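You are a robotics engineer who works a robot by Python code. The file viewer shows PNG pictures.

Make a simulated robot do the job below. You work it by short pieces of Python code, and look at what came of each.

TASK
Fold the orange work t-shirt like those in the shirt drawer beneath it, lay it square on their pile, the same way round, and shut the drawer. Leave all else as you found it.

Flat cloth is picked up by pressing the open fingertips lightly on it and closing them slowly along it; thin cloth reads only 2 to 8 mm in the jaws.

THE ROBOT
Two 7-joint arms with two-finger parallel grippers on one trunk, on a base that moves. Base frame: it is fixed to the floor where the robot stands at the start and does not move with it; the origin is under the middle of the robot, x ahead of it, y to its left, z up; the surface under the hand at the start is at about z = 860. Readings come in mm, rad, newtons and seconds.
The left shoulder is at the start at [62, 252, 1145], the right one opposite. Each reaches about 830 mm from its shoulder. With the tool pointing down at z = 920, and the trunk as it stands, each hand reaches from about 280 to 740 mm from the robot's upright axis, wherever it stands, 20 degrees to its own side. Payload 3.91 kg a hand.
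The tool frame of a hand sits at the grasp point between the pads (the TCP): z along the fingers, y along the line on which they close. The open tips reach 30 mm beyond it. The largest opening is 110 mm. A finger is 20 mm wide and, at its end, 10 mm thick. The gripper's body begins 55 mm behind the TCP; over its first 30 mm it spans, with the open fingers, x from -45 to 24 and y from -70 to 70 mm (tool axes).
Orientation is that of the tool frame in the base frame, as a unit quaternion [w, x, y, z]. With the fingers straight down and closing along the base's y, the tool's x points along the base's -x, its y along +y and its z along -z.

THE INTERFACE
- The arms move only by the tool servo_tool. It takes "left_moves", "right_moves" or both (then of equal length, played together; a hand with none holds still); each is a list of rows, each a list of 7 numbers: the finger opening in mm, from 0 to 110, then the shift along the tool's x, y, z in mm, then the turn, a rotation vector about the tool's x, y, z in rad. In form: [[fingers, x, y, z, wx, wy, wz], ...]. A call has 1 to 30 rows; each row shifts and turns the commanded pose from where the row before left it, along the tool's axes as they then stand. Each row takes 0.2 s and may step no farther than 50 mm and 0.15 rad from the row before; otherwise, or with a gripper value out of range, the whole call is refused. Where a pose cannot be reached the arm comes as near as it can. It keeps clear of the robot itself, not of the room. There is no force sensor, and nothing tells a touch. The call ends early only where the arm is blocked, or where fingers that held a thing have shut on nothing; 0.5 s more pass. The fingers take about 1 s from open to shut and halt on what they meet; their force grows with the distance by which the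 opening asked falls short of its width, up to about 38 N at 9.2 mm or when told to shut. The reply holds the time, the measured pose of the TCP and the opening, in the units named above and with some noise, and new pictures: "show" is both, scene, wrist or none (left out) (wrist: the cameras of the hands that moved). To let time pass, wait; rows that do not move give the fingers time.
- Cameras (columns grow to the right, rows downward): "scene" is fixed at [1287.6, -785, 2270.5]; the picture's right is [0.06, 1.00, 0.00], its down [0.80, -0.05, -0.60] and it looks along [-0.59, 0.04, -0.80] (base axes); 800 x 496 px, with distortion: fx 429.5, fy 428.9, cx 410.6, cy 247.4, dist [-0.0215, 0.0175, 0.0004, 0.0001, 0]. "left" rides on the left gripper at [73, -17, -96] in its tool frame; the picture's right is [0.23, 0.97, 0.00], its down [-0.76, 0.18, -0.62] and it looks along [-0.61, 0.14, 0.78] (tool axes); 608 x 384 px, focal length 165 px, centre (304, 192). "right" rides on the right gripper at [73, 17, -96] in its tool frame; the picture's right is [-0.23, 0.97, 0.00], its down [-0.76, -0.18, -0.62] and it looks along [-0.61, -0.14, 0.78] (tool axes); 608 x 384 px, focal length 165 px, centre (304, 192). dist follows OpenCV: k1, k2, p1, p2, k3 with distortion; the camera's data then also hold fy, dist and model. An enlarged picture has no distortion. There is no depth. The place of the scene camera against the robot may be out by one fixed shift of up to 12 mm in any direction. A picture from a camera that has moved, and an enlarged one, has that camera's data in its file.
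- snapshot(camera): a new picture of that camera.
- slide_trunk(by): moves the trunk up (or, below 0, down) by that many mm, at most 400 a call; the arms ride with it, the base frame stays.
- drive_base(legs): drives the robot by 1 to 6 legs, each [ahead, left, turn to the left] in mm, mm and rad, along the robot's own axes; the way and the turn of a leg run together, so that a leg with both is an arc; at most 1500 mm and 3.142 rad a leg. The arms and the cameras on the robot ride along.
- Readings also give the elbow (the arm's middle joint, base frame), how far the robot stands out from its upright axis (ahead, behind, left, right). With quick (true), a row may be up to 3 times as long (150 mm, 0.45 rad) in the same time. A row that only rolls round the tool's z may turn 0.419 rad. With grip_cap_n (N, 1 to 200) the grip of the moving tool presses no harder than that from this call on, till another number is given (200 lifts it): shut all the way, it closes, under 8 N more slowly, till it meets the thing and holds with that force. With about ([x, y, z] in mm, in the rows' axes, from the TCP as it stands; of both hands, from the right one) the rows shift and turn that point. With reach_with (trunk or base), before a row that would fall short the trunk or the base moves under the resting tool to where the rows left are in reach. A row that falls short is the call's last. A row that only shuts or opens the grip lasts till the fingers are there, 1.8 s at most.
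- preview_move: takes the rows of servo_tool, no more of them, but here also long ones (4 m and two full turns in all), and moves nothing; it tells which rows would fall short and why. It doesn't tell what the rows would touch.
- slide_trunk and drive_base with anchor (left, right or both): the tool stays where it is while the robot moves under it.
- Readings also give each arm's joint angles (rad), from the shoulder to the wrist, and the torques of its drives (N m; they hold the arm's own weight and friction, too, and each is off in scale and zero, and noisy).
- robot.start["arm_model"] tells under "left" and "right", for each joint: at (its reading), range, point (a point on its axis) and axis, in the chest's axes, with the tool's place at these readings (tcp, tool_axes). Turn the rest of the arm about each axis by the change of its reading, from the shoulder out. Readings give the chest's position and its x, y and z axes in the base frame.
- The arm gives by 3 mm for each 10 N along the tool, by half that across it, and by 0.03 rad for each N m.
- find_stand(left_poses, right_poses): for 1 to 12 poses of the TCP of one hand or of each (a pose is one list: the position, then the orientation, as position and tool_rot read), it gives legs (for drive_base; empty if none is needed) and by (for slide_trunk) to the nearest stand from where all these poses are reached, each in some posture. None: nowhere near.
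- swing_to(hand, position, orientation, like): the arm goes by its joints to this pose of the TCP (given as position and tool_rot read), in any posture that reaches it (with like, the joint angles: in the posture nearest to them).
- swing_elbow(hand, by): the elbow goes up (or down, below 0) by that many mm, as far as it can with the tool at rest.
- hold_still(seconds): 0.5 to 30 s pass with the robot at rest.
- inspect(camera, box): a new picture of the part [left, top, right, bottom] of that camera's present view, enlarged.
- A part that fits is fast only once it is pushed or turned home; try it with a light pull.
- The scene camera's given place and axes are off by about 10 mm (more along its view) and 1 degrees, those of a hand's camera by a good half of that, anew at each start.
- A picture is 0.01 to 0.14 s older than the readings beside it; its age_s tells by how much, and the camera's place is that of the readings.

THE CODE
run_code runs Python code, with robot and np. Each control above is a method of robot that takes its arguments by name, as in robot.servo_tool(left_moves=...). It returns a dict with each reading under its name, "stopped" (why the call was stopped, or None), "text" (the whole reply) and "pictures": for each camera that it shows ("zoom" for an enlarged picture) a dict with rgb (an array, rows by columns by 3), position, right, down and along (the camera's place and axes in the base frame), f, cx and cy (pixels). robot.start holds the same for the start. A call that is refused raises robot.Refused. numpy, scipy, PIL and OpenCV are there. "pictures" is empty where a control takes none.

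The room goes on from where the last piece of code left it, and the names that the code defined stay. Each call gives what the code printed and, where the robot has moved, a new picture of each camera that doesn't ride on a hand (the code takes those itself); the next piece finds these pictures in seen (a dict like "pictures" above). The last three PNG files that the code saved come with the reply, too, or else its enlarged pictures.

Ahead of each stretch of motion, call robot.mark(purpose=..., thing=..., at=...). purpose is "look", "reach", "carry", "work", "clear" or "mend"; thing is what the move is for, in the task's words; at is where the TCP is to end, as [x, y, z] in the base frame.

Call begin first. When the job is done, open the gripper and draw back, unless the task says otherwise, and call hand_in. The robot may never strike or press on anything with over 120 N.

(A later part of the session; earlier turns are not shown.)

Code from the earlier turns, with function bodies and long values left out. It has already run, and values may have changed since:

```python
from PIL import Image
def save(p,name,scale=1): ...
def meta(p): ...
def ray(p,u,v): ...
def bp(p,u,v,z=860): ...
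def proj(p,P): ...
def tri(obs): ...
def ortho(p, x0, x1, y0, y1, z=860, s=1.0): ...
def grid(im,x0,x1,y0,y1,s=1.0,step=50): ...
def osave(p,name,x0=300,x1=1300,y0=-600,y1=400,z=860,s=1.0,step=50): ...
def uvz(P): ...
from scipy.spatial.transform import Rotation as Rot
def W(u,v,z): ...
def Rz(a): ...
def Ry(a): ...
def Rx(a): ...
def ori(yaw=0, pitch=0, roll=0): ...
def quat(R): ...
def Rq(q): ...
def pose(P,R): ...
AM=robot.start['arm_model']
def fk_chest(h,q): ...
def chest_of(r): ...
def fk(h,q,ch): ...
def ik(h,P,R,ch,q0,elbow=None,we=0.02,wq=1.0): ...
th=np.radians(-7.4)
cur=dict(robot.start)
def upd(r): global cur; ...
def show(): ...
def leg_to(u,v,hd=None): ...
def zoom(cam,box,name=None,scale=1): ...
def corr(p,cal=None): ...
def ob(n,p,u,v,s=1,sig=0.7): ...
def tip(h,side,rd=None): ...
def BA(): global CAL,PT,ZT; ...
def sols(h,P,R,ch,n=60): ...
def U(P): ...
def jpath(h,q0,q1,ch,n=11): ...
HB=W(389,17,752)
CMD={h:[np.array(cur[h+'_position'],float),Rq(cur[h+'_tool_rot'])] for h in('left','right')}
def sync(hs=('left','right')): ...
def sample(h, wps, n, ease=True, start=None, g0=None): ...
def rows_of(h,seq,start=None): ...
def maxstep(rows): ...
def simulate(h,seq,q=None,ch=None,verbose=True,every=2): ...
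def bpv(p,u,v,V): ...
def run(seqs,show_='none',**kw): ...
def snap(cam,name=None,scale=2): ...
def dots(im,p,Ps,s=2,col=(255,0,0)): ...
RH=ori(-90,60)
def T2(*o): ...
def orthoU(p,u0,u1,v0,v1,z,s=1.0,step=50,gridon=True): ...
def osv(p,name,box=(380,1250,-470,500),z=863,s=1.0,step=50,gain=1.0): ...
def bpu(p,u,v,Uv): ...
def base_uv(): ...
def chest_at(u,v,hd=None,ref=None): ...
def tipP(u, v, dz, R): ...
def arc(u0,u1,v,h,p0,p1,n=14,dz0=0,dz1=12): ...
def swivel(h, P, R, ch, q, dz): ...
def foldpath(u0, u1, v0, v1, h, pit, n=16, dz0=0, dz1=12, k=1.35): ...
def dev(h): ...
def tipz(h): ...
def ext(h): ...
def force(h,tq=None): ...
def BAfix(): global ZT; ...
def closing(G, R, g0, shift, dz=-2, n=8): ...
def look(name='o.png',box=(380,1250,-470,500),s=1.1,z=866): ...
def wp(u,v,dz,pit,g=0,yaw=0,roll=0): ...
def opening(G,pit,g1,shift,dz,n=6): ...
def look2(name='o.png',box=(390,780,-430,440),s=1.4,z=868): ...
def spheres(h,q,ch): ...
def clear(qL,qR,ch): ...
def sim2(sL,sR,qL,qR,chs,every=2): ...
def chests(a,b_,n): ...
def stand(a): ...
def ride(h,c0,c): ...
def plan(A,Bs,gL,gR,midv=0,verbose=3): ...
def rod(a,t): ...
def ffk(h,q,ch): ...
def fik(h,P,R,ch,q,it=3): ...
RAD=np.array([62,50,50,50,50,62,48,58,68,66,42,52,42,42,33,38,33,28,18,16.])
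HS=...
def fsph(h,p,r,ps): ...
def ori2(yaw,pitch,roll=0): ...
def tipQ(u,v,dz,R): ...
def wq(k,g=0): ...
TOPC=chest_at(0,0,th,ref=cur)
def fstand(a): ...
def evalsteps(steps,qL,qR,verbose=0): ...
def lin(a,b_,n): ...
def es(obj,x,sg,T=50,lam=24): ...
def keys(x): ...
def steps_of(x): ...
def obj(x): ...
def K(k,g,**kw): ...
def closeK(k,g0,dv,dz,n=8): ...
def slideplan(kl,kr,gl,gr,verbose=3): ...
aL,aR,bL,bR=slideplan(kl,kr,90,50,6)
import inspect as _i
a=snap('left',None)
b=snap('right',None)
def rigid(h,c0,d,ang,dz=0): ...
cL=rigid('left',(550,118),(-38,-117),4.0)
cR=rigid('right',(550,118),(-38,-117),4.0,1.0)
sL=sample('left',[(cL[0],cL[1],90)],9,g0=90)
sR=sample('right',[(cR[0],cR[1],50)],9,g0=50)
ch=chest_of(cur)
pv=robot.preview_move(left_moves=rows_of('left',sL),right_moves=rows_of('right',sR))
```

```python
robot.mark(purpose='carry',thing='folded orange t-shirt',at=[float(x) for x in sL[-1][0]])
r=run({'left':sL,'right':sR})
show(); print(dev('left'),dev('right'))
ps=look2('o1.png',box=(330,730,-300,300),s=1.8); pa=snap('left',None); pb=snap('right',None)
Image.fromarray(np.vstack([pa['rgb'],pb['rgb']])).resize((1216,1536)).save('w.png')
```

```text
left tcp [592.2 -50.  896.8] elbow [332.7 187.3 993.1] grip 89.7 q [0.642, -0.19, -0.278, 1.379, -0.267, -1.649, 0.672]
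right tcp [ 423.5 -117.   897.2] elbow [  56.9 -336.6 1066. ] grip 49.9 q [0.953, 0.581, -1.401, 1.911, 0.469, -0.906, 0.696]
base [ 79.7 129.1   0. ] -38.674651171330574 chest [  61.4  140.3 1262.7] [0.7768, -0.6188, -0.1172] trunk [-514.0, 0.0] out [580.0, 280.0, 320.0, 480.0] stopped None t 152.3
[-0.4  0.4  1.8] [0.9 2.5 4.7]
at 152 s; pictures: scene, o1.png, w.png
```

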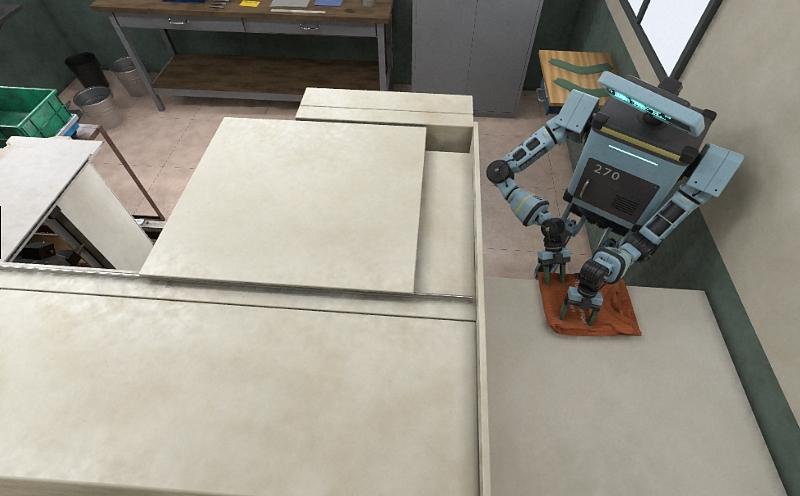

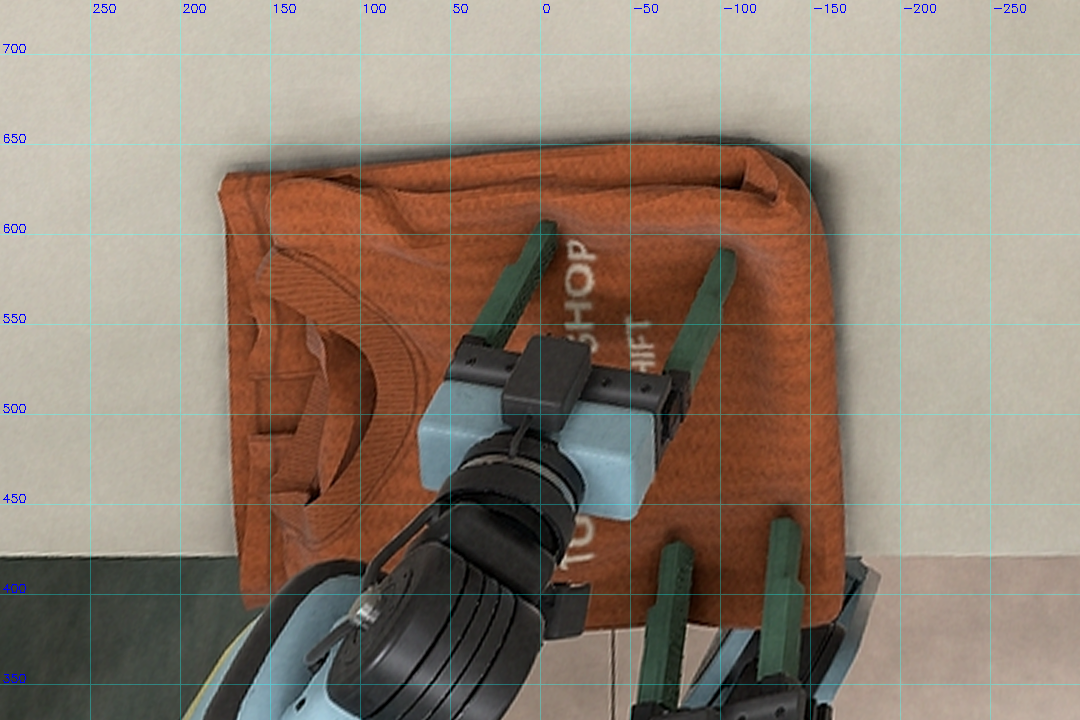

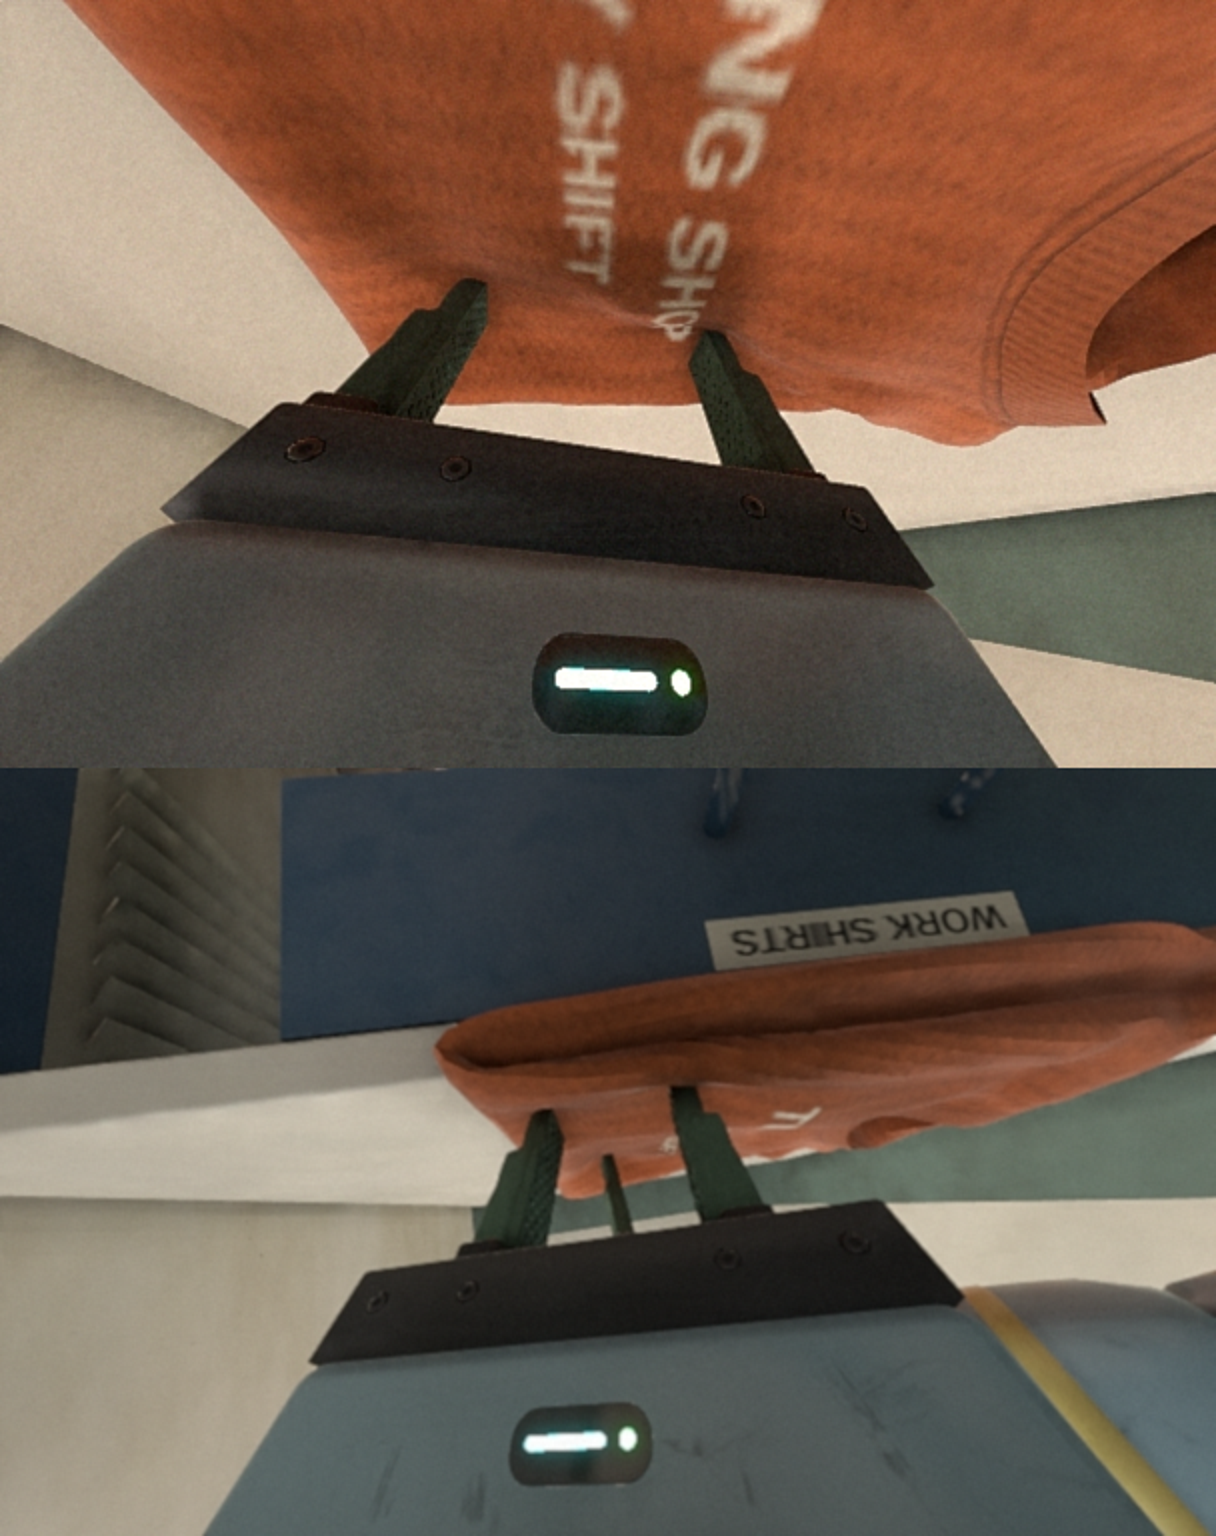

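```python
import time
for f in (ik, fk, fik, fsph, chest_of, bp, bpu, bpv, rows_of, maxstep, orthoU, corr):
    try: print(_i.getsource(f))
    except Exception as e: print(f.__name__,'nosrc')
print(RAD, TOPC)
for h in('left','right'):
    print(h,np.round(AM[h]['point']),np.round(AM[h]['range'],2),np.round(AM[h]['tcp']))
p,r_,pts,ax=fk('left',np.array(cur['left_joint angles']),chest_of(cur)); print([uvz(x) for x in pts],uvz(p))
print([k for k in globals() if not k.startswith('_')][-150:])
```

```text
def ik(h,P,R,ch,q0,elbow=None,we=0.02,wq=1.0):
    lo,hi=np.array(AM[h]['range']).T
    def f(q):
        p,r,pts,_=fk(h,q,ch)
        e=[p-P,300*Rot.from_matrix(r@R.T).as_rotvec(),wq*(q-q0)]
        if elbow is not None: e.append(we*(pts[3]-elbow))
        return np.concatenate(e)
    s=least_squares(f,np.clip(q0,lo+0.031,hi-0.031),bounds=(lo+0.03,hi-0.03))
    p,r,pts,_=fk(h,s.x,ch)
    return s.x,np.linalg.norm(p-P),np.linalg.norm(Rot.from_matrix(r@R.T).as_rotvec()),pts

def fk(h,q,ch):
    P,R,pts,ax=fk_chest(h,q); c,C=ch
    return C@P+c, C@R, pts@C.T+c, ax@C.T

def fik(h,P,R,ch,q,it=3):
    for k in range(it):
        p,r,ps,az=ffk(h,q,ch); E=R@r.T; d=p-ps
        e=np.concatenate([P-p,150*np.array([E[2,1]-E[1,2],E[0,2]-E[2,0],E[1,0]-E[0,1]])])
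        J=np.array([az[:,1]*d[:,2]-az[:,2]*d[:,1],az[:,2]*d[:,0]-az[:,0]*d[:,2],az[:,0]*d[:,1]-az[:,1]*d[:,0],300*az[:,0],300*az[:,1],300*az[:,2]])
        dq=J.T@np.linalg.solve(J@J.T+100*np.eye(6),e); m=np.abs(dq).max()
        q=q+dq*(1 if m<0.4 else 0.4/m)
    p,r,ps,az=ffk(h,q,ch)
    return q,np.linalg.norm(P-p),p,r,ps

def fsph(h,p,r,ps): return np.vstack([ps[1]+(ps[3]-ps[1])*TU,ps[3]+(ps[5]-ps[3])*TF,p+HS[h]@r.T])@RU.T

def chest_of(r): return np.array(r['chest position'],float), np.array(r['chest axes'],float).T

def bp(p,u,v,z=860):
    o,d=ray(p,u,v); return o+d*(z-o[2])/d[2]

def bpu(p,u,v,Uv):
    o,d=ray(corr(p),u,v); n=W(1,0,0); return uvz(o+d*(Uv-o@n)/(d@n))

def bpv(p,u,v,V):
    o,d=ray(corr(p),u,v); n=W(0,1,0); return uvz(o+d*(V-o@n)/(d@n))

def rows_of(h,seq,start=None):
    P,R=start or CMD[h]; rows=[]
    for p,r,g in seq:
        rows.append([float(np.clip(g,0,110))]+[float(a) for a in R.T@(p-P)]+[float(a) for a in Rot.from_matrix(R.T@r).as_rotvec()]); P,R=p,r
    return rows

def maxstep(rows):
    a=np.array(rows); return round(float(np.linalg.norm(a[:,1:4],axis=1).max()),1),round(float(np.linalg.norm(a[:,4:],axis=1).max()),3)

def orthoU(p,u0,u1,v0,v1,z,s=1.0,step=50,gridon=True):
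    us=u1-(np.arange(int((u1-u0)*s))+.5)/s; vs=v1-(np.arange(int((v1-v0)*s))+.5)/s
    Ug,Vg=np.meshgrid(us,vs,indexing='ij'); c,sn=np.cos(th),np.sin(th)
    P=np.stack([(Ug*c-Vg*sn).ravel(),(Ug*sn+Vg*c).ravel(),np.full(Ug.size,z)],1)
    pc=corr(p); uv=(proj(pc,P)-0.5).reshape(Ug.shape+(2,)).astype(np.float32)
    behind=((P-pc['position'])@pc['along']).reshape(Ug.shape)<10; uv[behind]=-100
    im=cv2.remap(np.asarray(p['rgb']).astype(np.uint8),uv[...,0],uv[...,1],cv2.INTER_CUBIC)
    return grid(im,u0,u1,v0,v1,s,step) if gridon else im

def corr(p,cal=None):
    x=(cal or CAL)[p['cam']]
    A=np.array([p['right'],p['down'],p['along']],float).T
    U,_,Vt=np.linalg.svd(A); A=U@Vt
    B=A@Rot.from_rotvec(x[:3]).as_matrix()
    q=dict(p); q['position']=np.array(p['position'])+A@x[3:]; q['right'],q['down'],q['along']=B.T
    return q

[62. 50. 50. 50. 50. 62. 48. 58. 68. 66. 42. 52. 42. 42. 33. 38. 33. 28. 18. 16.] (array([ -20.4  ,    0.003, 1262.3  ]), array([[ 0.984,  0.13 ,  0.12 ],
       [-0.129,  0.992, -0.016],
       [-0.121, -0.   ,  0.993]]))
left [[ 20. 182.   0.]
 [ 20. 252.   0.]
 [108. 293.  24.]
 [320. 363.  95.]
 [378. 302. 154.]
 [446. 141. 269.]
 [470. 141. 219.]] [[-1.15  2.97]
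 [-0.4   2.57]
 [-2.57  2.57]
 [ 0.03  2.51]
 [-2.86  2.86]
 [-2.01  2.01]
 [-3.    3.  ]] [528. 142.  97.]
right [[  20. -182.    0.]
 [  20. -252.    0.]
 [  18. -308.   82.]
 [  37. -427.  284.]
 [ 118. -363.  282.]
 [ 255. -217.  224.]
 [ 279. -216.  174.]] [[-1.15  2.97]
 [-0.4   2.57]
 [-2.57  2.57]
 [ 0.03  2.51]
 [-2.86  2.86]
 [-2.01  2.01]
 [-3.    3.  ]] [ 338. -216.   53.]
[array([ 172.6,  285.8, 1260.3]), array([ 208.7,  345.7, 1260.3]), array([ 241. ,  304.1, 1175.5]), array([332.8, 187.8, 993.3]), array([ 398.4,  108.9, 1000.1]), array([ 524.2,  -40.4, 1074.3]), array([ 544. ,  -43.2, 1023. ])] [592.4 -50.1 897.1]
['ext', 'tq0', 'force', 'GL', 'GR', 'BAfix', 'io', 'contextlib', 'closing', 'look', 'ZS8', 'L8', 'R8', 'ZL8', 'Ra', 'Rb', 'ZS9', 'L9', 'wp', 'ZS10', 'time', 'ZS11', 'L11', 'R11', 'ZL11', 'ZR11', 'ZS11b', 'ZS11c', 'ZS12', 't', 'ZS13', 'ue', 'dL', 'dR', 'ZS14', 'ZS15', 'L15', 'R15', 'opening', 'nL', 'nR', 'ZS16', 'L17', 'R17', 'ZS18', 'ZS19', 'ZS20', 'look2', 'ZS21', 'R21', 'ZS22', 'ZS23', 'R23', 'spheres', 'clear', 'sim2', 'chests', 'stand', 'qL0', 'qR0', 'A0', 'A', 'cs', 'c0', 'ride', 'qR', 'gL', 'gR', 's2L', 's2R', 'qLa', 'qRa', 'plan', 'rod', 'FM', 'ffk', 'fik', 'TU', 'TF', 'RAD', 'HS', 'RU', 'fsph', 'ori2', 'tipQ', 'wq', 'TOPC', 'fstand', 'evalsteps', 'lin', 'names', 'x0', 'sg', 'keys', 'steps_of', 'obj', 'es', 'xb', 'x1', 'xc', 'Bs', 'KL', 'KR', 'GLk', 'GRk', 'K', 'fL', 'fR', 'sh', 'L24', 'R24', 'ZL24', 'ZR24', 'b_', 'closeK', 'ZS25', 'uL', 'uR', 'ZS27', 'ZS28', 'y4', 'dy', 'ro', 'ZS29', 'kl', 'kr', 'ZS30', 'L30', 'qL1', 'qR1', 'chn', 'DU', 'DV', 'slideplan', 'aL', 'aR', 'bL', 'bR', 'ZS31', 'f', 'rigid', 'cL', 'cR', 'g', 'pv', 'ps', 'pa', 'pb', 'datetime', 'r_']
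at 152 s; pictures: none, as the robot has not moved
```

```python
from PIL import ImageDraw
def chain_sim(TR,par,T,dt=0.0003,N=28,rec=None):
    # TR: (B,nt,3) tips u,z,pitch at 0.02 s steps ; par: (B,4) cb, mu_t, mu_p, drag
    B=len(par); l=10.; rad=7.
    cb,mut,mup,dr=[par[:,i][:,None].astype(np.float32) for i in range(4)]
    X=np.tile((386+l*np.arange(N))[None],(B,1)).astype(np.float64); Z=np.full((B,N),861+rad)
    VX=np.zeros_like(X); VZ=np.zeros_like(X); kth=981*cb**3/l; ks=2.5e6
    steep=np.zeros(B); frames=[]; th_old=None; ns=int(T/dt)
    for it in range(ns):
        t=it*dt/0.02; i=min(int(t),TR.shape[1]-2); f=min(t-i,1); g=TR[:,i]*(1-f)+TR[:,i+1]*f
        pr=np.radians(g[:,2]); du=np.sin(pr); dz=-np.cos(pr)
        for j in range(3): X[:,j]=g[:,0]-du*(l*(2-j)+5); Z[:,j]=g[:,1]-dz*(l*(2-j)+5)
        if it>0: VX[:,:3]=(X[:,:3]-Xo)/dt; VZ[:,:3]=(Z[:,:3]-Zo)/dt
        Xo=X[:,:3].copy(); Zo=Z[:,:3].copy()
        dx=np.diff(X,axis=1); dzz=np.diff(Z,axis=1); L=np.sqrt(dx*dx+dzz*dzz); tx=dx/L; tz=dzz/L
        Tn=ks*(L-l)+400*(np.diff(VX,axis=1)*tx+np.diff(VZ,axis=1)*tz)
        an=np.arctan2(tx[:,:-1]*tz[:,1:]-tz[:,:-1]*tx[:,1:],tx[:,:-1]*tx[:,1:]+tz[:,:-1]*tz[:,1:])
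        M=kth*an
        if th_old is not None: M=M+np.minimum(kth*0.01,15000)*(an-th_old)/dt
        th_old=an
        S=np.zeros_like(L); S[:,1:]+=M; S[:,:-1]-=M; S/=L
        fx=Tn*tx-S*tz; fz=Tn*tz+S*tx
        FX=-dr*VX; FZ=-dr*VZ-9810
        FX[:,:-1]+=fx; FX[:,1:]-=fx; FZ[:,:-1]+=fz; FZ[:,1:]-=fz
        VX+=FX*dt; VZ+=FZ*dt; X+=VX*dt; Z+=VZ*dt
        # table slab
        ex=np.minimum(X-419,0); ez=Z-np.clip(Z,839,858); d=np.sqrt(ex*ex+ez*ez)+1e-6; m=d<rad+3
        nx=ex/d; nz=ez/d; pen=np.where(m,rad+3-d,0); X+=pen*nx; Z+=pen*nz
        vn=np.where(m,np.minimum(VX*nx+VZ*nz,0),0); vt=VX*nz-VZ*nx; dv=np.clip(vt,vn*mut,-vn*mut)
        VX-=vn*nx+dv*nz; VZ-=vn*nz-dv*nx
        m=Z<747+rad; Z=np.maximum(Z,747+rad); vn=np.where(m,np.minimum(VZ,0),0); VZ-=vn; VX-=np.clip(VX,vn*mup,-vn*mup)
        if it%10==0: steep+=10*dt*(np.abs(tz[:,-11:]).mean(1)>0.77)
        if rec is not None and it%int(0.1/dt)==0: frames.append((X[rec].copy(),Z[rec].copy()))
    return X,Z,steep,frames
def traj(pts,speeds,T=4.0,hold=0.3):
    # pts: (u,z,pitch) ; speeds per leg mm/s ; smoothed like the arm
    pts=np.array([(411,868,90),(411,872,60)]+list(pts),float); d=np.linalg.norm(np.diff(pts[1:,:2],axis=0),axis=1)
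    tt=np.concatenate([[0,hold],hold+np.cumsum(d/np.array(speeds))]); t=np.arange(0,T+0.04,0.02)
    o=np.stack([np.interp(t,tt,pts[:,k]) for k in range(3)],1)
    from scipy.ndimage import gaussian_filter1d
    return gaussian_filter1d(o,3.5,axis=0,mode='nearest')
E=(158,760,20)
cands={
 'straight 100':([E],[100]),
 'straight 240':([E],[240]),
 'level,down 120':([(230,872,55),E],[120,120]),
 'level,down 240':([(230,872,55),E],[240,240]),
 'level,down 400':([(230,872,55),E],[400,300]),
 'low 240':([(330,790,45),(250,765,30),E],[240,240,240]),
 'low 400':([(330,790,45),(250,765,30),E],[300,400,400]),
 'up60 120':([(320,930,55),(250,915,50),(190,840,35),E],[120]*4),
 'up60 240':([(320,930,55),(250,915,50),(190,840,35),E],[240]*4),
 'up110 150':([(340,970,50),(280,970,45),(210,880,35),E],[150]*4),
 'up160 200':([(360,1020,40),(310,1020,35),(260,930,35),(200,840,30),E],[200]*5),
 'straight 450':([(200,790,30),E],[450,250]),
}
pars=np.array([(cb,mt,mp,3) for cb in(20,32,48) for mt,mp in((0.35,0.6),(0.6,0.8),(0.9,1.0))],float)
TRs=np.array([traj(*c) for c in cands.values() for _ in pars]); PP=np.tile(pars,(len(cands),1))
t0=time.time(); rec=np.arange(len(cands))*len(pars)+4
X,Z,st,fr=chain_sim(TRs,PP,4.0,rec=rec); print(time.time()-t0)
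for i,n in enumerate(cands):
    s=slice(i*9,i*9+9); print('%-16s'%n,'tail',X[s,-1].round().astype(int),'max',X[s].max(1).round().astype(int).min(),'steep',st[s].round(1))
def drawfr(fr,names,name='sim.png'):
    n=len(names); im=Image.new('RGB',(4*400,((n+3)//4)*330),'white'); D=ImageDraw.Draw(im)
    for i,nm in enumerate(names):
        ox=(i%4)*400-110; oy=(i//4)*330+1060
        D.rectangle([ox+416,oy-861,ox+505,oy-836],fill='gray'); D.rectangle([ox+134,oy-747,ox+410,oy-735],fill='orange'); D.text((ox+120,oy-1050),nm,fill='black')
        for k,(x,z) in enumerate(fr):
            c=(int(255*k/len(fr)),0,int(255*(1-k/len(fr)))) if k<len(fr)-1 else (0,160,0)
            D.line([(ox+min(a,505),oy-b) for a,b in zip(x[i],z[i])],fill=c,width=1 if k<len(fr)-1 else 3)
    im.save(name)
drawfr(fr,list(cands))
```

```text
5.811528205871582
straight 100     tail [314 404 404 403 404 404 403 403 403] max 351 steep [0.1 0.1 0.1 0.1 0.1 0.1 0.1 0.1 0.1]
straight 240     tail [403 403 403 403 403 403 403 403 403] max 403 steep [0.1 0.1 0.  0.1 0.1 0.  0.1 0.1 0. ]
level,down 120   tail [404 404 404 403 403 404 403 403 403] max 403 steep [0. 0. 0. 0. 0. 0. 0. 0. 0.]
level,down 240   tail [403 403 403 403 403 403 403 403 403] max 403 steep [0. 0. 0. 0. 0. 0. 0. 0. 0.]
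level,down 400   tail [304 403 403 403 403 403 403 403 403] max 346 steep [0. 0. 0. 0. 0. 0. 0. 0. 0.]
low 240          tail [403 403 403 403 403 403 403 403 403] max 403 steep [0.1 0.1 0.1 0.1 0.1 0.1 0.1 0.1 0.1]
low 400          tail [312 313 403 403 403 403 403 403 403] max 351 steep [0.1 0.1 0.  0.1 0.1 0.1 0.1 0.1 0.1]
up60 120         tail [375 387 394 404 402 402 403 403 403] max 375 steep [0. 0. 0. 0. 0. 0. 0. 0. 0.]
up60 240         tail [381 393 398 403 403 403 403 403 403] max 381 steep [0. 0. 0. 0. 0. 0. 0. 0. 0.]
up110 150        tail [347 363 380 367 374 402 403 403 403] max 347 steep [0. 0. 0. 0. 0. 0. 0. 0. 0.]
up160 200        tail [357 378 403 403 403 403 403 403 403] max 357 steep [0. 0. 0. 0. 0. 0. 0. 0. 0.]
straight 450     tail [307 314 403 403 403 403 403 403 403] max 348 steep [0.  0.  0.  0.1 0.1 0.  0.1 0.1 0. ]
at 152 s; pictures: sim.png
```

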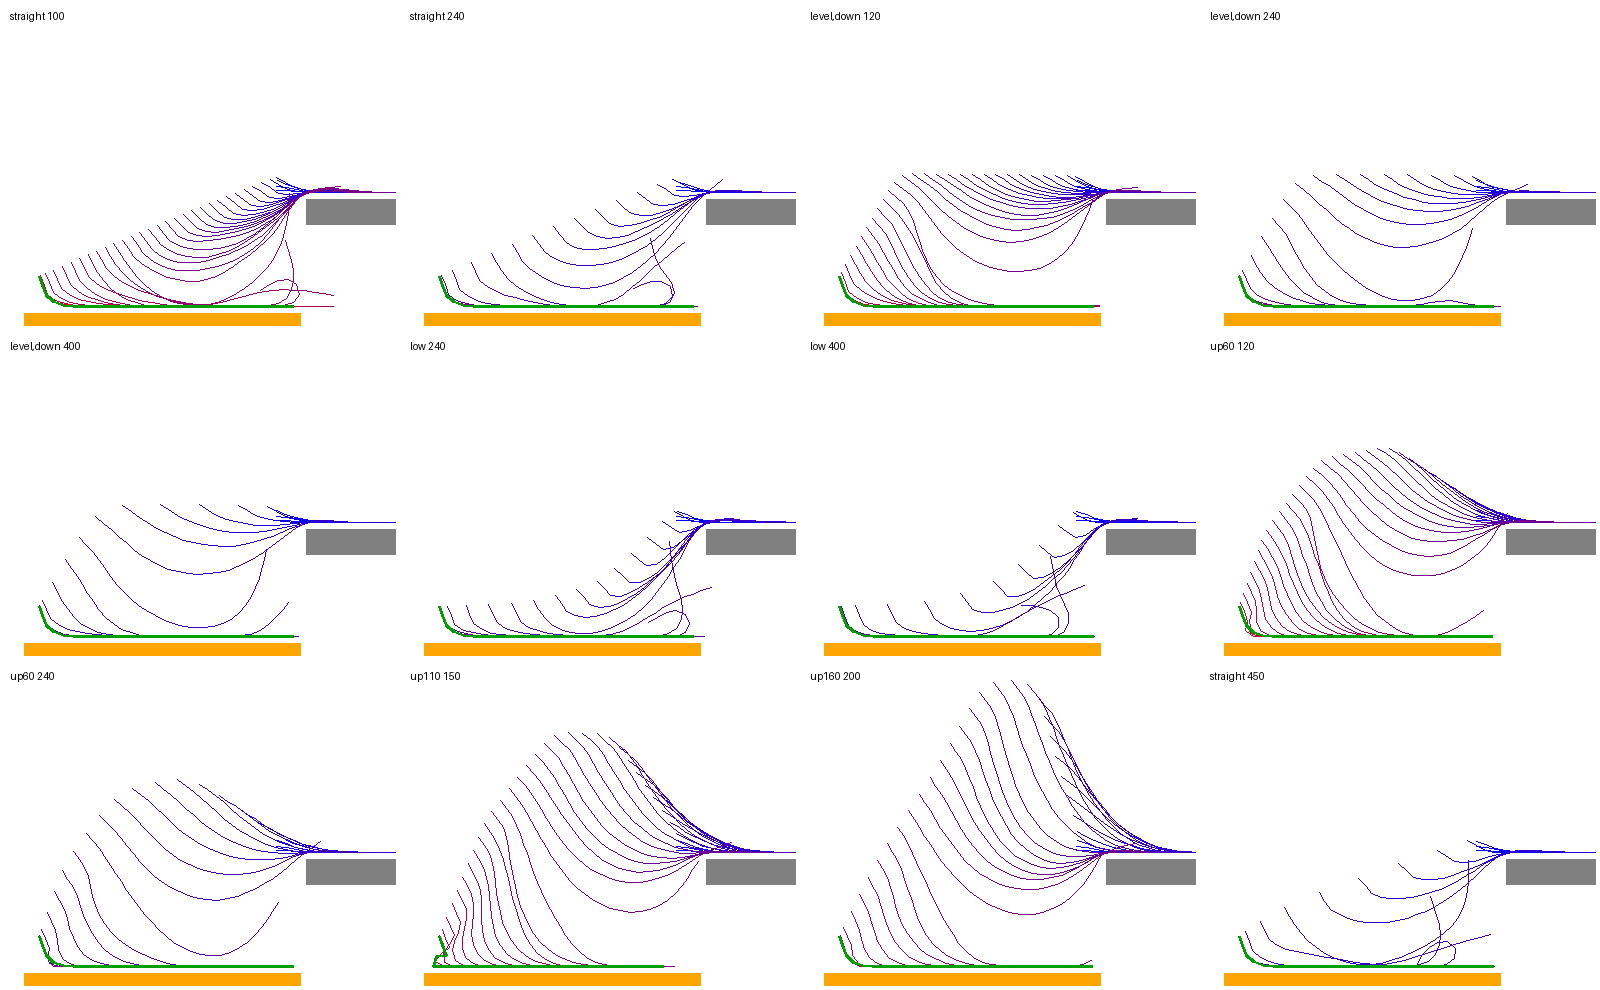

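```python
src=_i.getsource(chain_sim).replace("steep+=10*dt*(np.abs(tz[:,-11:]).mean(1)>0.77)","steep=np.maximum(steep,np.degrees(np.arctan2(tz[:,-6:].sum(1),tx[:,-6:].sum(1))))").replace('def chain_sim','def chain_sim2'); exec(src)
pars=np.array([(cb,mt,mp,dr) for cb,dr in((13,3),(13,8),(20,2),(20,8),(32,4)) for mt,mp in((0.35,0.7),(0.6,0.9),(0.9,1.1))],float)
cands={}
for z in(845,865,880,895,910):
  for ue in(250,215):
    for sp in(90,160,240):
        cands['z%d u%d s%d'%(z,ue,sp)]=([(340,z if z>865 else 865,55),(ue,z,45),(172,790,25),E],[sp,sp,min(sp,200),100])
TRs=np.array([traj(*c,T=4.6) for c in cands.values() for _ in pars]); PP=np.tile(pars,(len(cands),1))
t0=time.time(); n=len(pars); rec=np.arange(len(cands))*n+7
X,Z,st,fr=chain_sim2(TRs,PP,4.6,rec=rec); print(time.time()-t0)
for i,nm in enumerate(cands):
    s=slice(i*n,i*n+n); print('%-15s'%nm,'short',(404-X[s,-1]).round().astype(int),'ang',st[s].round().astype(int)[[0,1,2,6,7,8,12,13,14]])
```

```text
16.656139135360718
z845 u250 s90   short [59 56 54 55 55 -1 90  0  0  0  0  0  1  1  0] ang [180 180 180 180 180  98 117  82  60]
z845 u250 s160  short [66 61 59 56 56  0 90  1  1  1  1  1  1  1  1] ang [180 180 180 180 180  76 123  81  64]
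z845 u250 s240  short [75 67 62 56 56  1 90  1  1  1  1  1  1  1  1] ang [180 180 180 180 180 178 129  90  53]
z845 u215 s90   short [59 56 54 55 55 -1 90  0  0  0  0  0  1  0  0] ang [180 180  73 180 179  65  97  66  54]
z845 u215 s160  short [72 69 57 56  0  0 90  1  1  1  1  1  1  1  1] ang [180 180 180 180 178  68  86  66  56]
z845 u215 s240  short [84 72 65 56  1  1 91  1  1  1  1  1  1  1  1] ang [180 180 180 180 179  76  86  67  57]
z865 u250 s90   short [64 58 54 55 55 -1 90  0  0  0  0  0  1  0  0] ang [180 180 180 180 178  71  83  69  55]
z865 u250 s160  short [73 61 56 56  0  0 90  1  1  1  1  1  1  1  1] ang [180 180 180 180 180  70  90  67  54]
z865 u250 s240  short [81 66 63 56  1  1 90  1  1  1  1  1  1  1  1] ang [180 180 180 180 180  65  98  75  53]
z865 u215 s90   short [64 62  6 56  0  2 92  1  4  0  1  1  0  1  2] ang [180 180  63 180  96  61  80  62  52]
z865 u215 s160  short [72 66  5  1  2  1 90  2  2  2  1  1  1  1  1] ang [180 176  64 180  78  61  75  61  50]
z865 u215 s240  short [ 83  78   4   3   2   1 105   3   1   1   1   1   1   1   1] ang [180 180  70 180 180  64  72  62  53]
z880 u250 s90   short [62 60 54 55 -1 -1  0  0  0  0  0  0  0  0  0] ang [180 180  86 180  99  66  76  67  55]
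z880 u250 s160  short [70 66 55 56  0  0 90  1  1  1  1  1  1  1  1] ang [180 180  87 180 179  67  76  65  53]
z880 u250 s240  short [79 69 56 56  1  1 91  1  1  1  1  1  1  1  1] ang [180 180 180 180 179  65  80  68  52]
z880 u215 s90   short [71 66 20 14 11 11 20 11 15  8 11  8  2  2  2] ang [180  78  59 180  72  57  74  58  49]
z880 u215 s160  short [83 18 14 14 10  6 13 15  9  9  6  2  1  1  1] ang [180  70  61 177  69  57  69  56  49]
z880 u215 s240  short [95 78 13 11  7  4 17 12  6  6  3  2  1  1  1] ang [180 179  61 178  70  60  66  57  50]
z895 u250 s90   short [70 59 -1 -1 -1 -1  2  0 -1  0 -1 -1  0  0  0] ang [180  75  68 174  72  64  70  63  54]
z895 u250 s160  short [75 62  0  0  0  0  1  1  1  1  1  1  1  1  1] ang [180 180  69 179 109  64  71  62  53]
z895 u250 s240  short [87 70  0  1  1  0  2  1  1  1  1  1  1  1  1] ang [180 180  67 179 178  63  72  64  52]
z895 u215 s90   short [85 26 34 24 25 24 25 28 34 21 26 21  1 33 28] ang [180  71  55 174  67  53  68  53  45]
z895 u215 s160  short [92 33 27 27 20 14 38 34 23 24 15  8 32  1  1] ang [167  66  54  83  64  53  62  51  46]
z895 u215 s240  short [103  33  25  22  16  11  35  33  18  15  10   5   1   1   1] ang [180  64  56  95  64  56  60  51  45]
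z910 u250 s90   short [75 14  5 12  5 -1 21 10  1  8  2 -1  2  2  0] ang [84 69 64 81 67 61 63 58 51]
z910 u250 s160  short [80  7  1  4  1  0 12  3  1  1  1  1  1  1  1] ang [180  70  66  78  73  62  65  59  52]
z910 u250 s240  short [85 65  1  1  0  0 10  2  1  1  1  1  1  1  1] ang [180  74  66 180  75  62  67  60  52]
z910 u215 s90   short [44 43 52 38 42 39 39 50 56 37 43 34 43 46 40] ang [84 65 50 81 62 48 61 48 41]
z910 u215 s160  short [59 52 42 41 34 26 55 54 41 39 32 21 48 35 32] ang [75 59 48 74 59 48 56 46 41]
z910 u215 s240  short [59 47 36 34 27 20 61 48 35 31 23 14 42 33  2] ang [70 57 50 69 58 51 53 45 41]
at 152 s; pictures: none, as the robot has not moved
```

```python
cands={}
for z,ue in((900,260),(910,260),(910,275),(920,265),(920,280),(935,280),(935,295),(950,295),(950,310),(975,320),(975,335)):
    for sp in(110,180):
        cands['z%d u%d s%d'%(z,ue,sp)]=([(max(345,ue+30),z-5,55),(ue,z,45),(178,785,25),E],[sp,sp,min(sp,200),100])
TRs=np.array([traj(*c,T=4.4) for c in cands.values() for _ in pars]); PP=np.tile(pars,(len(cands),1))
for N_ in(28,25):
  n=len(pars); rec=np.arange(len(cands))*n+7
  X,Z,st,fr=chain_sim2(TRs,PP,4.4,rec=rec,N=N_)
  for i,nm in enumerate(cands):
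    s=slice(i*n,i*n+n); print(N_,'%-15s'%nm,'short',(124+10*N_-X[s,-1]).round().astype(int),'ang',st[s].round().astype(int)[[0,1,2,6,7,8,12,13,14]])
```

```text
28 z900 u260 s110  short [69 59 54  0  0 -1  0  0  0  0  0  0  1  0  0] ang [180 180  93 178  77  68  74  65  54]
28 z900 u260 s180  short [78 65 55 56  0  0  1  1  1  1  1  1  1  1  1] ang [180 180 180 179 178  70  74  64  54]
28 z910 u260 s110  short [70 57 -1  0 -1 -1  5  0  0  0  0  0  0  0  0] ang [93 75 69 85 73 65 70 64 55]
28 z910 u260 s180  short [76 61 55  0  0  0  1  1  1  1  1  1  1  1  1] ang [180 180  84 180  85  67  71  63  54]
28 z910 u275 s110  short [67 56 54 55  0 -1  0  0  0  0  0  0  1  0  0] ang [180 180 180 180  99  70  76  67  54]
28 z910 u275 s180  short [69 63 55 56  0  0 90  1  1  1  1  1  1  1  1] ang [180 180 180 180 179  70  77  65  55]
28 z920 u265 s110  short [80 58 -1  1 -1 -1 10  0  0  0  0  0  1  0  0] ang [180  73  68  78  72  64  68  63  55]
28 z920 u265 s180  short [74 58 55  0  0  0  3  1  0  1  1  0  1  1  1] ang [180 180  81 176  73  67  70  62  55]
28 z920 u280 s110  short [66 55 54  0 -1 -1  0  0  0  0  0  0  0  0  0] ang [180 180 180 176  84  70  74  66  54]
28 z920 u280 s180  short [73 61 55 56  0  0  1  1  1  1  1  1  1  1  1] ang [180 180 180 180 111  69  75  65  55]
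28 z935 u280 s110  short [75 55 54 -1 -1 -1  8  0 -1  0  0 -1  0  0  0] ang [180  75  76  79  74  66  69  64  55]
28 z935 u280 s180  short [70 55 55  0  0  0  1  1  0  1  1  0  1  1  1] ang [180 180 179 167  74  67  70  63  53]
28 z935 u295 s110  short [62 56 54 -1 -1 -1  0  0 -1  0  0 -1  0  0  0] ang [180 180 180 173 107  70  75  67  54]
28 z935 u295 s180  short [69 61 55 56  0  0  1  1  0  1  1  0  1  1  1] ang [180 180 180 179 178  71  75  65  55]
28 z950 u295 s110  short [73 54 54 -1 -1 -1  5 -1 -1  0 -1 -1  0  0  0] ang [180  77  98  80  75  70  72  65  54]
28 z950 u295 s180  short [64 56 55  0  0  0  1  0  0  1  0  0  1  1  1] ang [180 180 180 115  92  69  72  64  54]
28 z950 u310 s110  short [58 58 54 55 -1 -1  0 -1 -1  0 -1 -1  0  0  0] ang [180 180 180 177 180  70  76  68  56]
28 z950 u310 s180  short [64 63 55 56  0  0  1  0  0  1  0  0  1  1  1] ang [180 180 180 179 179  70  77  66  55]
28 z975 u320 s110  short [61 58 53 -1 -2 -2  0 -1 -1 -1 -1 -2  0 -1 -1] ang [ 81 180 180  80  83  70  74  66  54]
28 z975 u320 s180  short [56 65 55  0  0  0  0  0  0  0  0  0  1  1  1] ang [179 180 180 109 178  72  76  65  54]
28 z975 u335 s110  short [58 59 53 54 54 -2 -1 -1 -2 -1 -1 -2  0 -1 -1] ang [180 180 180 179 177  72  77  68  56]
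28 z975 u335 s180  short [65 62 55 56 55  0  0  0  0  0  0  0  1  1  1] ang [180 180 180 180 178  72  79  66  55]
25 z900 u260 s110  short [13  5  0  0  0  0  9  2  0  0  0  0  1  1  1] ang [74 59 54 72 59 53 55 50 47]
25 z900 u260 s180  short [6 1 0 1 1 0 5 1 1 1 1 1 1 1 1] ang [70 60 55 69 61 54 55 49 47]
25 z910 u260 s110  short [26 17  7  9  2  0 30 16  5  3  0  0  1  1  1] ang [69 55 50 67 54 49 50 47 46]
25 z910 u260 s180  short [24  8  1  1  1  0 19  4  1  1  1  1  1  1  1] ang [64 56 51 63 56 51 50 46 45]
25 z910 u275 s110  short [9 0 0 0 0 0 6 0 0 0 0 0 1 1 1] ang [69 62 57 68 62 55 57 53 48]
25 z910 u275 s180  short [1 1 0 1 0 0 1 1 1 1 1 1 1 1 1] ang [68 63 57 70 63 55 58 52 48]
25 z920 u265 s110  short [36 23 11 14  5  0 43 26 11  6  1  0  1  1  0] ang [63 52 48 61 51 48 46 46 45]
25 z920 u265 s180  short [25 10  2  2  0  0 28  8  1  1  1  1  1  1  1] ang [59 54 50 59 53 49 48 46 45]
25 z920 u280 s110  short [15  1  0  0  0  0 11  1  0  0  0  0  1  1  1] ang [65 60 56 64 60 54 55 52 48]
25 z920 u280 s180  short [5 0 0 1 0 0 2 1 1 1 1 1 1 1 1] ang [64 61 56 67 62 54 57 51 48]
25 z935 u280 s110  short [41 21  5 11  2 -1 36 20  1  3  0  0  1  0  0] ang [56 51 50 55 52 50 46 48 46]
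25 z935 u280 s180  short [23  7  0  1  0  0 22  5  1  1  1  1  1  1  1] ang [55 54 52 57 54 50 48 48 45]
25 z935 u295 s110  short [10  0 -1  0  0 -1 10  0  0  0  0  0  1  0  0] ang [62 62 58 63 60 56 55 53 48]
25 z935 u295 s180  short [3 0 0 1 0 0 1 1 1 1 1 1 1 1 1] ang [65 63 56 67 62 54 57 51 48]
25 z950 u295 s110  short [38 19 -1  9  0 -1 29 14  0  2  0 -1  1  0  0] ang [51 53 53 52 53 51 49 50 48]
25 z950 u295 s180  short [20  4  0  0  0  0 19  3  1  1  1  1  1  1  1] ang [55 56 54 56 55 52 50 49 47]
25 z950 u310 s110  short [11 -1 -1  0 -1 -1 10  0  0  0  0  0  0  0  0] ang [62 63 58 63 61 57 57 54 48]
25 z950 u310 s180  short [3 0 0 0 0 0 1 1 1 1 1 1 1 1 1] ang [65 64 59 67 63 57 58 53 48]
25 z975 u320 s110  short [32  8 -1  6 -1 -1 24  2 -1 -1 -1 -1  0  0  0] ang [50 57 56 51 58 54 52 51 47]
25 z975 u320 s180  short [18  0  0  0  0  0  9  1  1  1  1  1  1  1  1] ang [55 59 56 56 59 54 53 50 47]
25 z975 u335 s110  short [10 -1 -1 -1 -1 -2  7 -1 -1 -1 -1 -1  0  0  0] ang [62 66 59 65 65 57 60 54 49]
25 z975 u335 s180  short [1 0 0 0 0 0 1 1 1 1 1 1 1 1 1] ang [66 66 59 66 65 56 60 53 48]
at 152 s; pictures: none, as the robot has not moved
```

```python
s0=robot.start; print({k:s0[k] for k in s0 if 'trunk' in k or 'chest' in k or 'heading' in k})
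print('RH',np.round(RH,2),'HB',HB)
print(np.round(ori(-90,60),2))
print(HS['left'])
C0=chest_of(s0); print(C0)
# overhang geometry from the right wrist camera + scene
pb2=snap('right'); zs=zoom('scene',[530,260,650,345],'zs.png'); zr=zoom('right',[200,50,608,260],'zr.png')
print(zs['rgb'].shape,zr['rgb'].shape)
```

```text
{'trunk travel left (down, up)': [-408.0, 106.0], 'robot x, y, heading': [-1.4, 3.2, -0.001], 'chest position': [43.7, 0.0, 1154.0], 'chest axes': [[0.8989, 0.0, -0.4382], [0.0, 1.0, 0.0], [0.4382, 0.0, 0.8989]]}
RH [[ 0.13  0.5   0.86]
 [ 0.99 -0.06 -0.11]
 [-0.    0.87 -0.5 ]] HB [387.95  -33.243 752.   ]
[[ 0.13  0.5   0.86]
 [ 0.99 -0.06 -0.11]
 [-0.    0.87 -0.5 ]]
[[   0.    0. -140.]
 [   0.    0. -110.]
 [  -8.  -42.  -75.]
 [  -8.    0.  -75.]
 [  -8.   42.  -75.]
 [  73.  -17. -100.]
 [   0.    0.  -30.]
 [   0.    0.    0.]]
(array([  43.7,    0. , 1154. ]), array([[ 0.899,  0.   ,  0.438],
       [ 0.   ,  1.   ,  0.   ],
       [-0.438,  0.   ,  0.899]]))
(499, 800, 3) (384, 608, 3)
at 152 s; pictures: zs.png, zr.png
```

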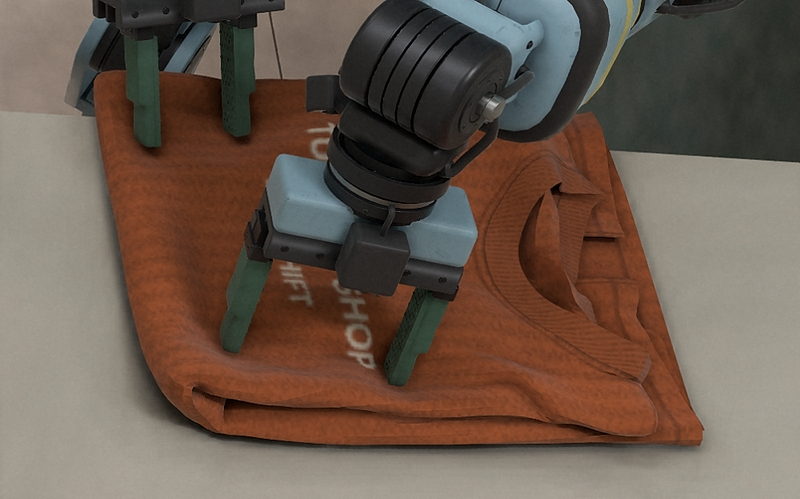

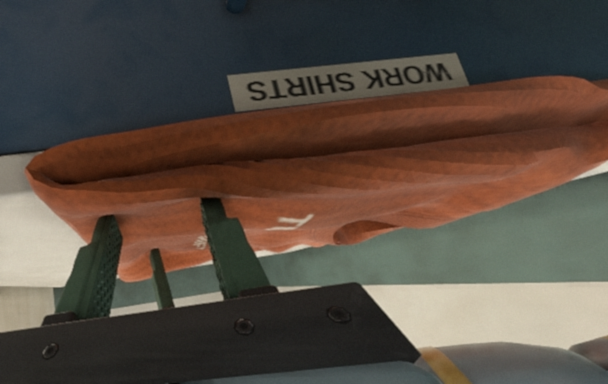

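```python
print('cam',uvz(corr(zr)['position']))
print('corner',T2((zs,98,76,1),(zr,28,166,1)))
for px in((100,137),(200,122),(300,108),(400,96),(500,84),(560,76),(600,84)):
    print(px,[bpu(zr,*px,U) for U in(378,388,398)])
print('top layer edge'); 
for px in((60,184),(150,174),(250,161),(400,143),(550,126),(600,122)):
    print(px,[bpu(zr,*px,U) for U in(378,388,398)])
for px in((110,72),(190,74),(290,81),(590,113)):
    print('scene',px,[uvz(bp(corr(zs),*px,z)) for z in(855,865,875)])
```

```text
cam [ 295.1 -129.6  917.1]
corner (array([ 384.2, -165.2,  864.3]), array([2., 2.]))
(100, 137) [array([ 378. , -138.2,  859.6]), array([ 388. , -139.3,  852.7]), array([ 398. , -140.3,  845.8])]
(200, 122) [array([ 378. , -100.4,  858.5]), array([388. , -96.8, 851.4]), array([398. , -93.3, 844.4])]
(300, 108) [array([378. , -60.6, 857.7]), array([388. , -52.2, 850.5]), array([398. , -43.9, 843.4])]
(400, 96) [array([378. , -18.9, 857.7]), array([388. ,  -5.5, 850.6]), array([398. ,   7.8, 843.4])]
(500, 84) [array([378. ,  25. , 857.8]), array([388. ,  43.6, 850.6]), array([398. ,  62.3, 843.5])]
(560, 76) [array([378. ,  52.6, 857.4]), array([388. ,  74.6, 850.3]), array([398. ,  96.5, 843.1])]
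(600, 84) [array([378. ,  68.4, 863.3]), array([388. ,  92.3, 856.8]), array([398. , 116.2, 850.3])]
top layer edge
(60, 184) [array([ 378. , -154.3,  875.9]), array([ 388. , -157.2,  870.9]), array([ 398. , -160.2,  865.9])]
(150, 174) [array([ 378. , -122.2,  876.6]), array([ 388. , -121.4,  871.7]), array([ 398. , -120.5,  866.8])]
(250, 161) [array([378. , -84.9, 876.7]), array([388. , -79.6, 871.8]), array([398. , -74.2, 867. ])]
(400, 143) [array([378. , -25.6, 877.5]), array([388. , -13.1, 872.7]), array([398. ,  -0.6, 867.9])]
(550, 126) [array([378. ,  38. , 878.7]), array([388. ,  58.2, 874.1]), array([398. ,  78.4, 869.4])]
(600, 122) [array([378. ,  59.9, 879.8]), array([388. ,  82.8, 875.3]), array([398. , 105.6, 870.8])]
scene (110, 72) [array([ 374.5, -151.8,  855. ]), array([ 381.5, -155.1,  865. ]), array([ 388.6, -158.3,  875. ])]
scene (190, 74) [array([371.8, -97.4, 855. ]), array([ 378.9, -101. ,  865. ]), array([ 386. , -104.6,  875. ])]
scene (290, 81) [array([372.3, -30. , 855. ]), array([379.3, -34.1, 865. ]), array([386.4, -38.2, 875. ])]
scene (590, 113) [array([382.7, 168.8, 855. ]), array([389.7, 163.3, 865. ]), array([396.7, 157.8, 875. ])]
at 152 s; pictures: none, as the robot has not moved
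```

```python
def hp(ubar,p,back=0,g=0,v=17,h='left'):
    R=ori(-90,p); return (W(ubar,v,752)-R[:,2]*(8+back),R,g)
def gp(h,u,v,z,p,g=0,yaw=0):
    R=rod((0,0,1),np.radians(yaw))@ori(-90 if h=='left' else 90,p); return (W(u,v,z)-30*R[:,2],R,g)
def pose7(w):
    q=Rot.from_matrix(w[1]).as_quat(); return [float(x) for x in w[0]]+[float(q[3]),float(q[0]),float(q[1]),float(q[2])]
lp=[hp(381,68),hp(-1,42),gp('left',414,90,872,60),gp('left',158,90,760,20)]
rp=[gp('right',414,-110,872,60),gp('right',158,-110,760,20)]
try:
    r=robot.find_stand(left_poses=[pose7(w) for w in lp],right_poses=[pose7(w) for w in rp]); print(r['text'])
except Exception as e: print(e)
def lstand(u,v,deg=0,C=C0):
    M=rod((0,0,1),th+np.radians(deg)); return W(u,v,0)+M@(C[0]-np.array([-1.4,3.2,0])*0),M@C[1]
def rel(w,ch0,ch1):
    M=ch1[1]@ch0[1].T; return (ch1[0]+M@(w[0]-ch0[0]),M@w[1],w[2])
```

```text
legs: [[-225.0, -225.0, 0.0], [0.0, 0.0, 0.262]]
by: -100.0
at 152 s; pictures: scene
```

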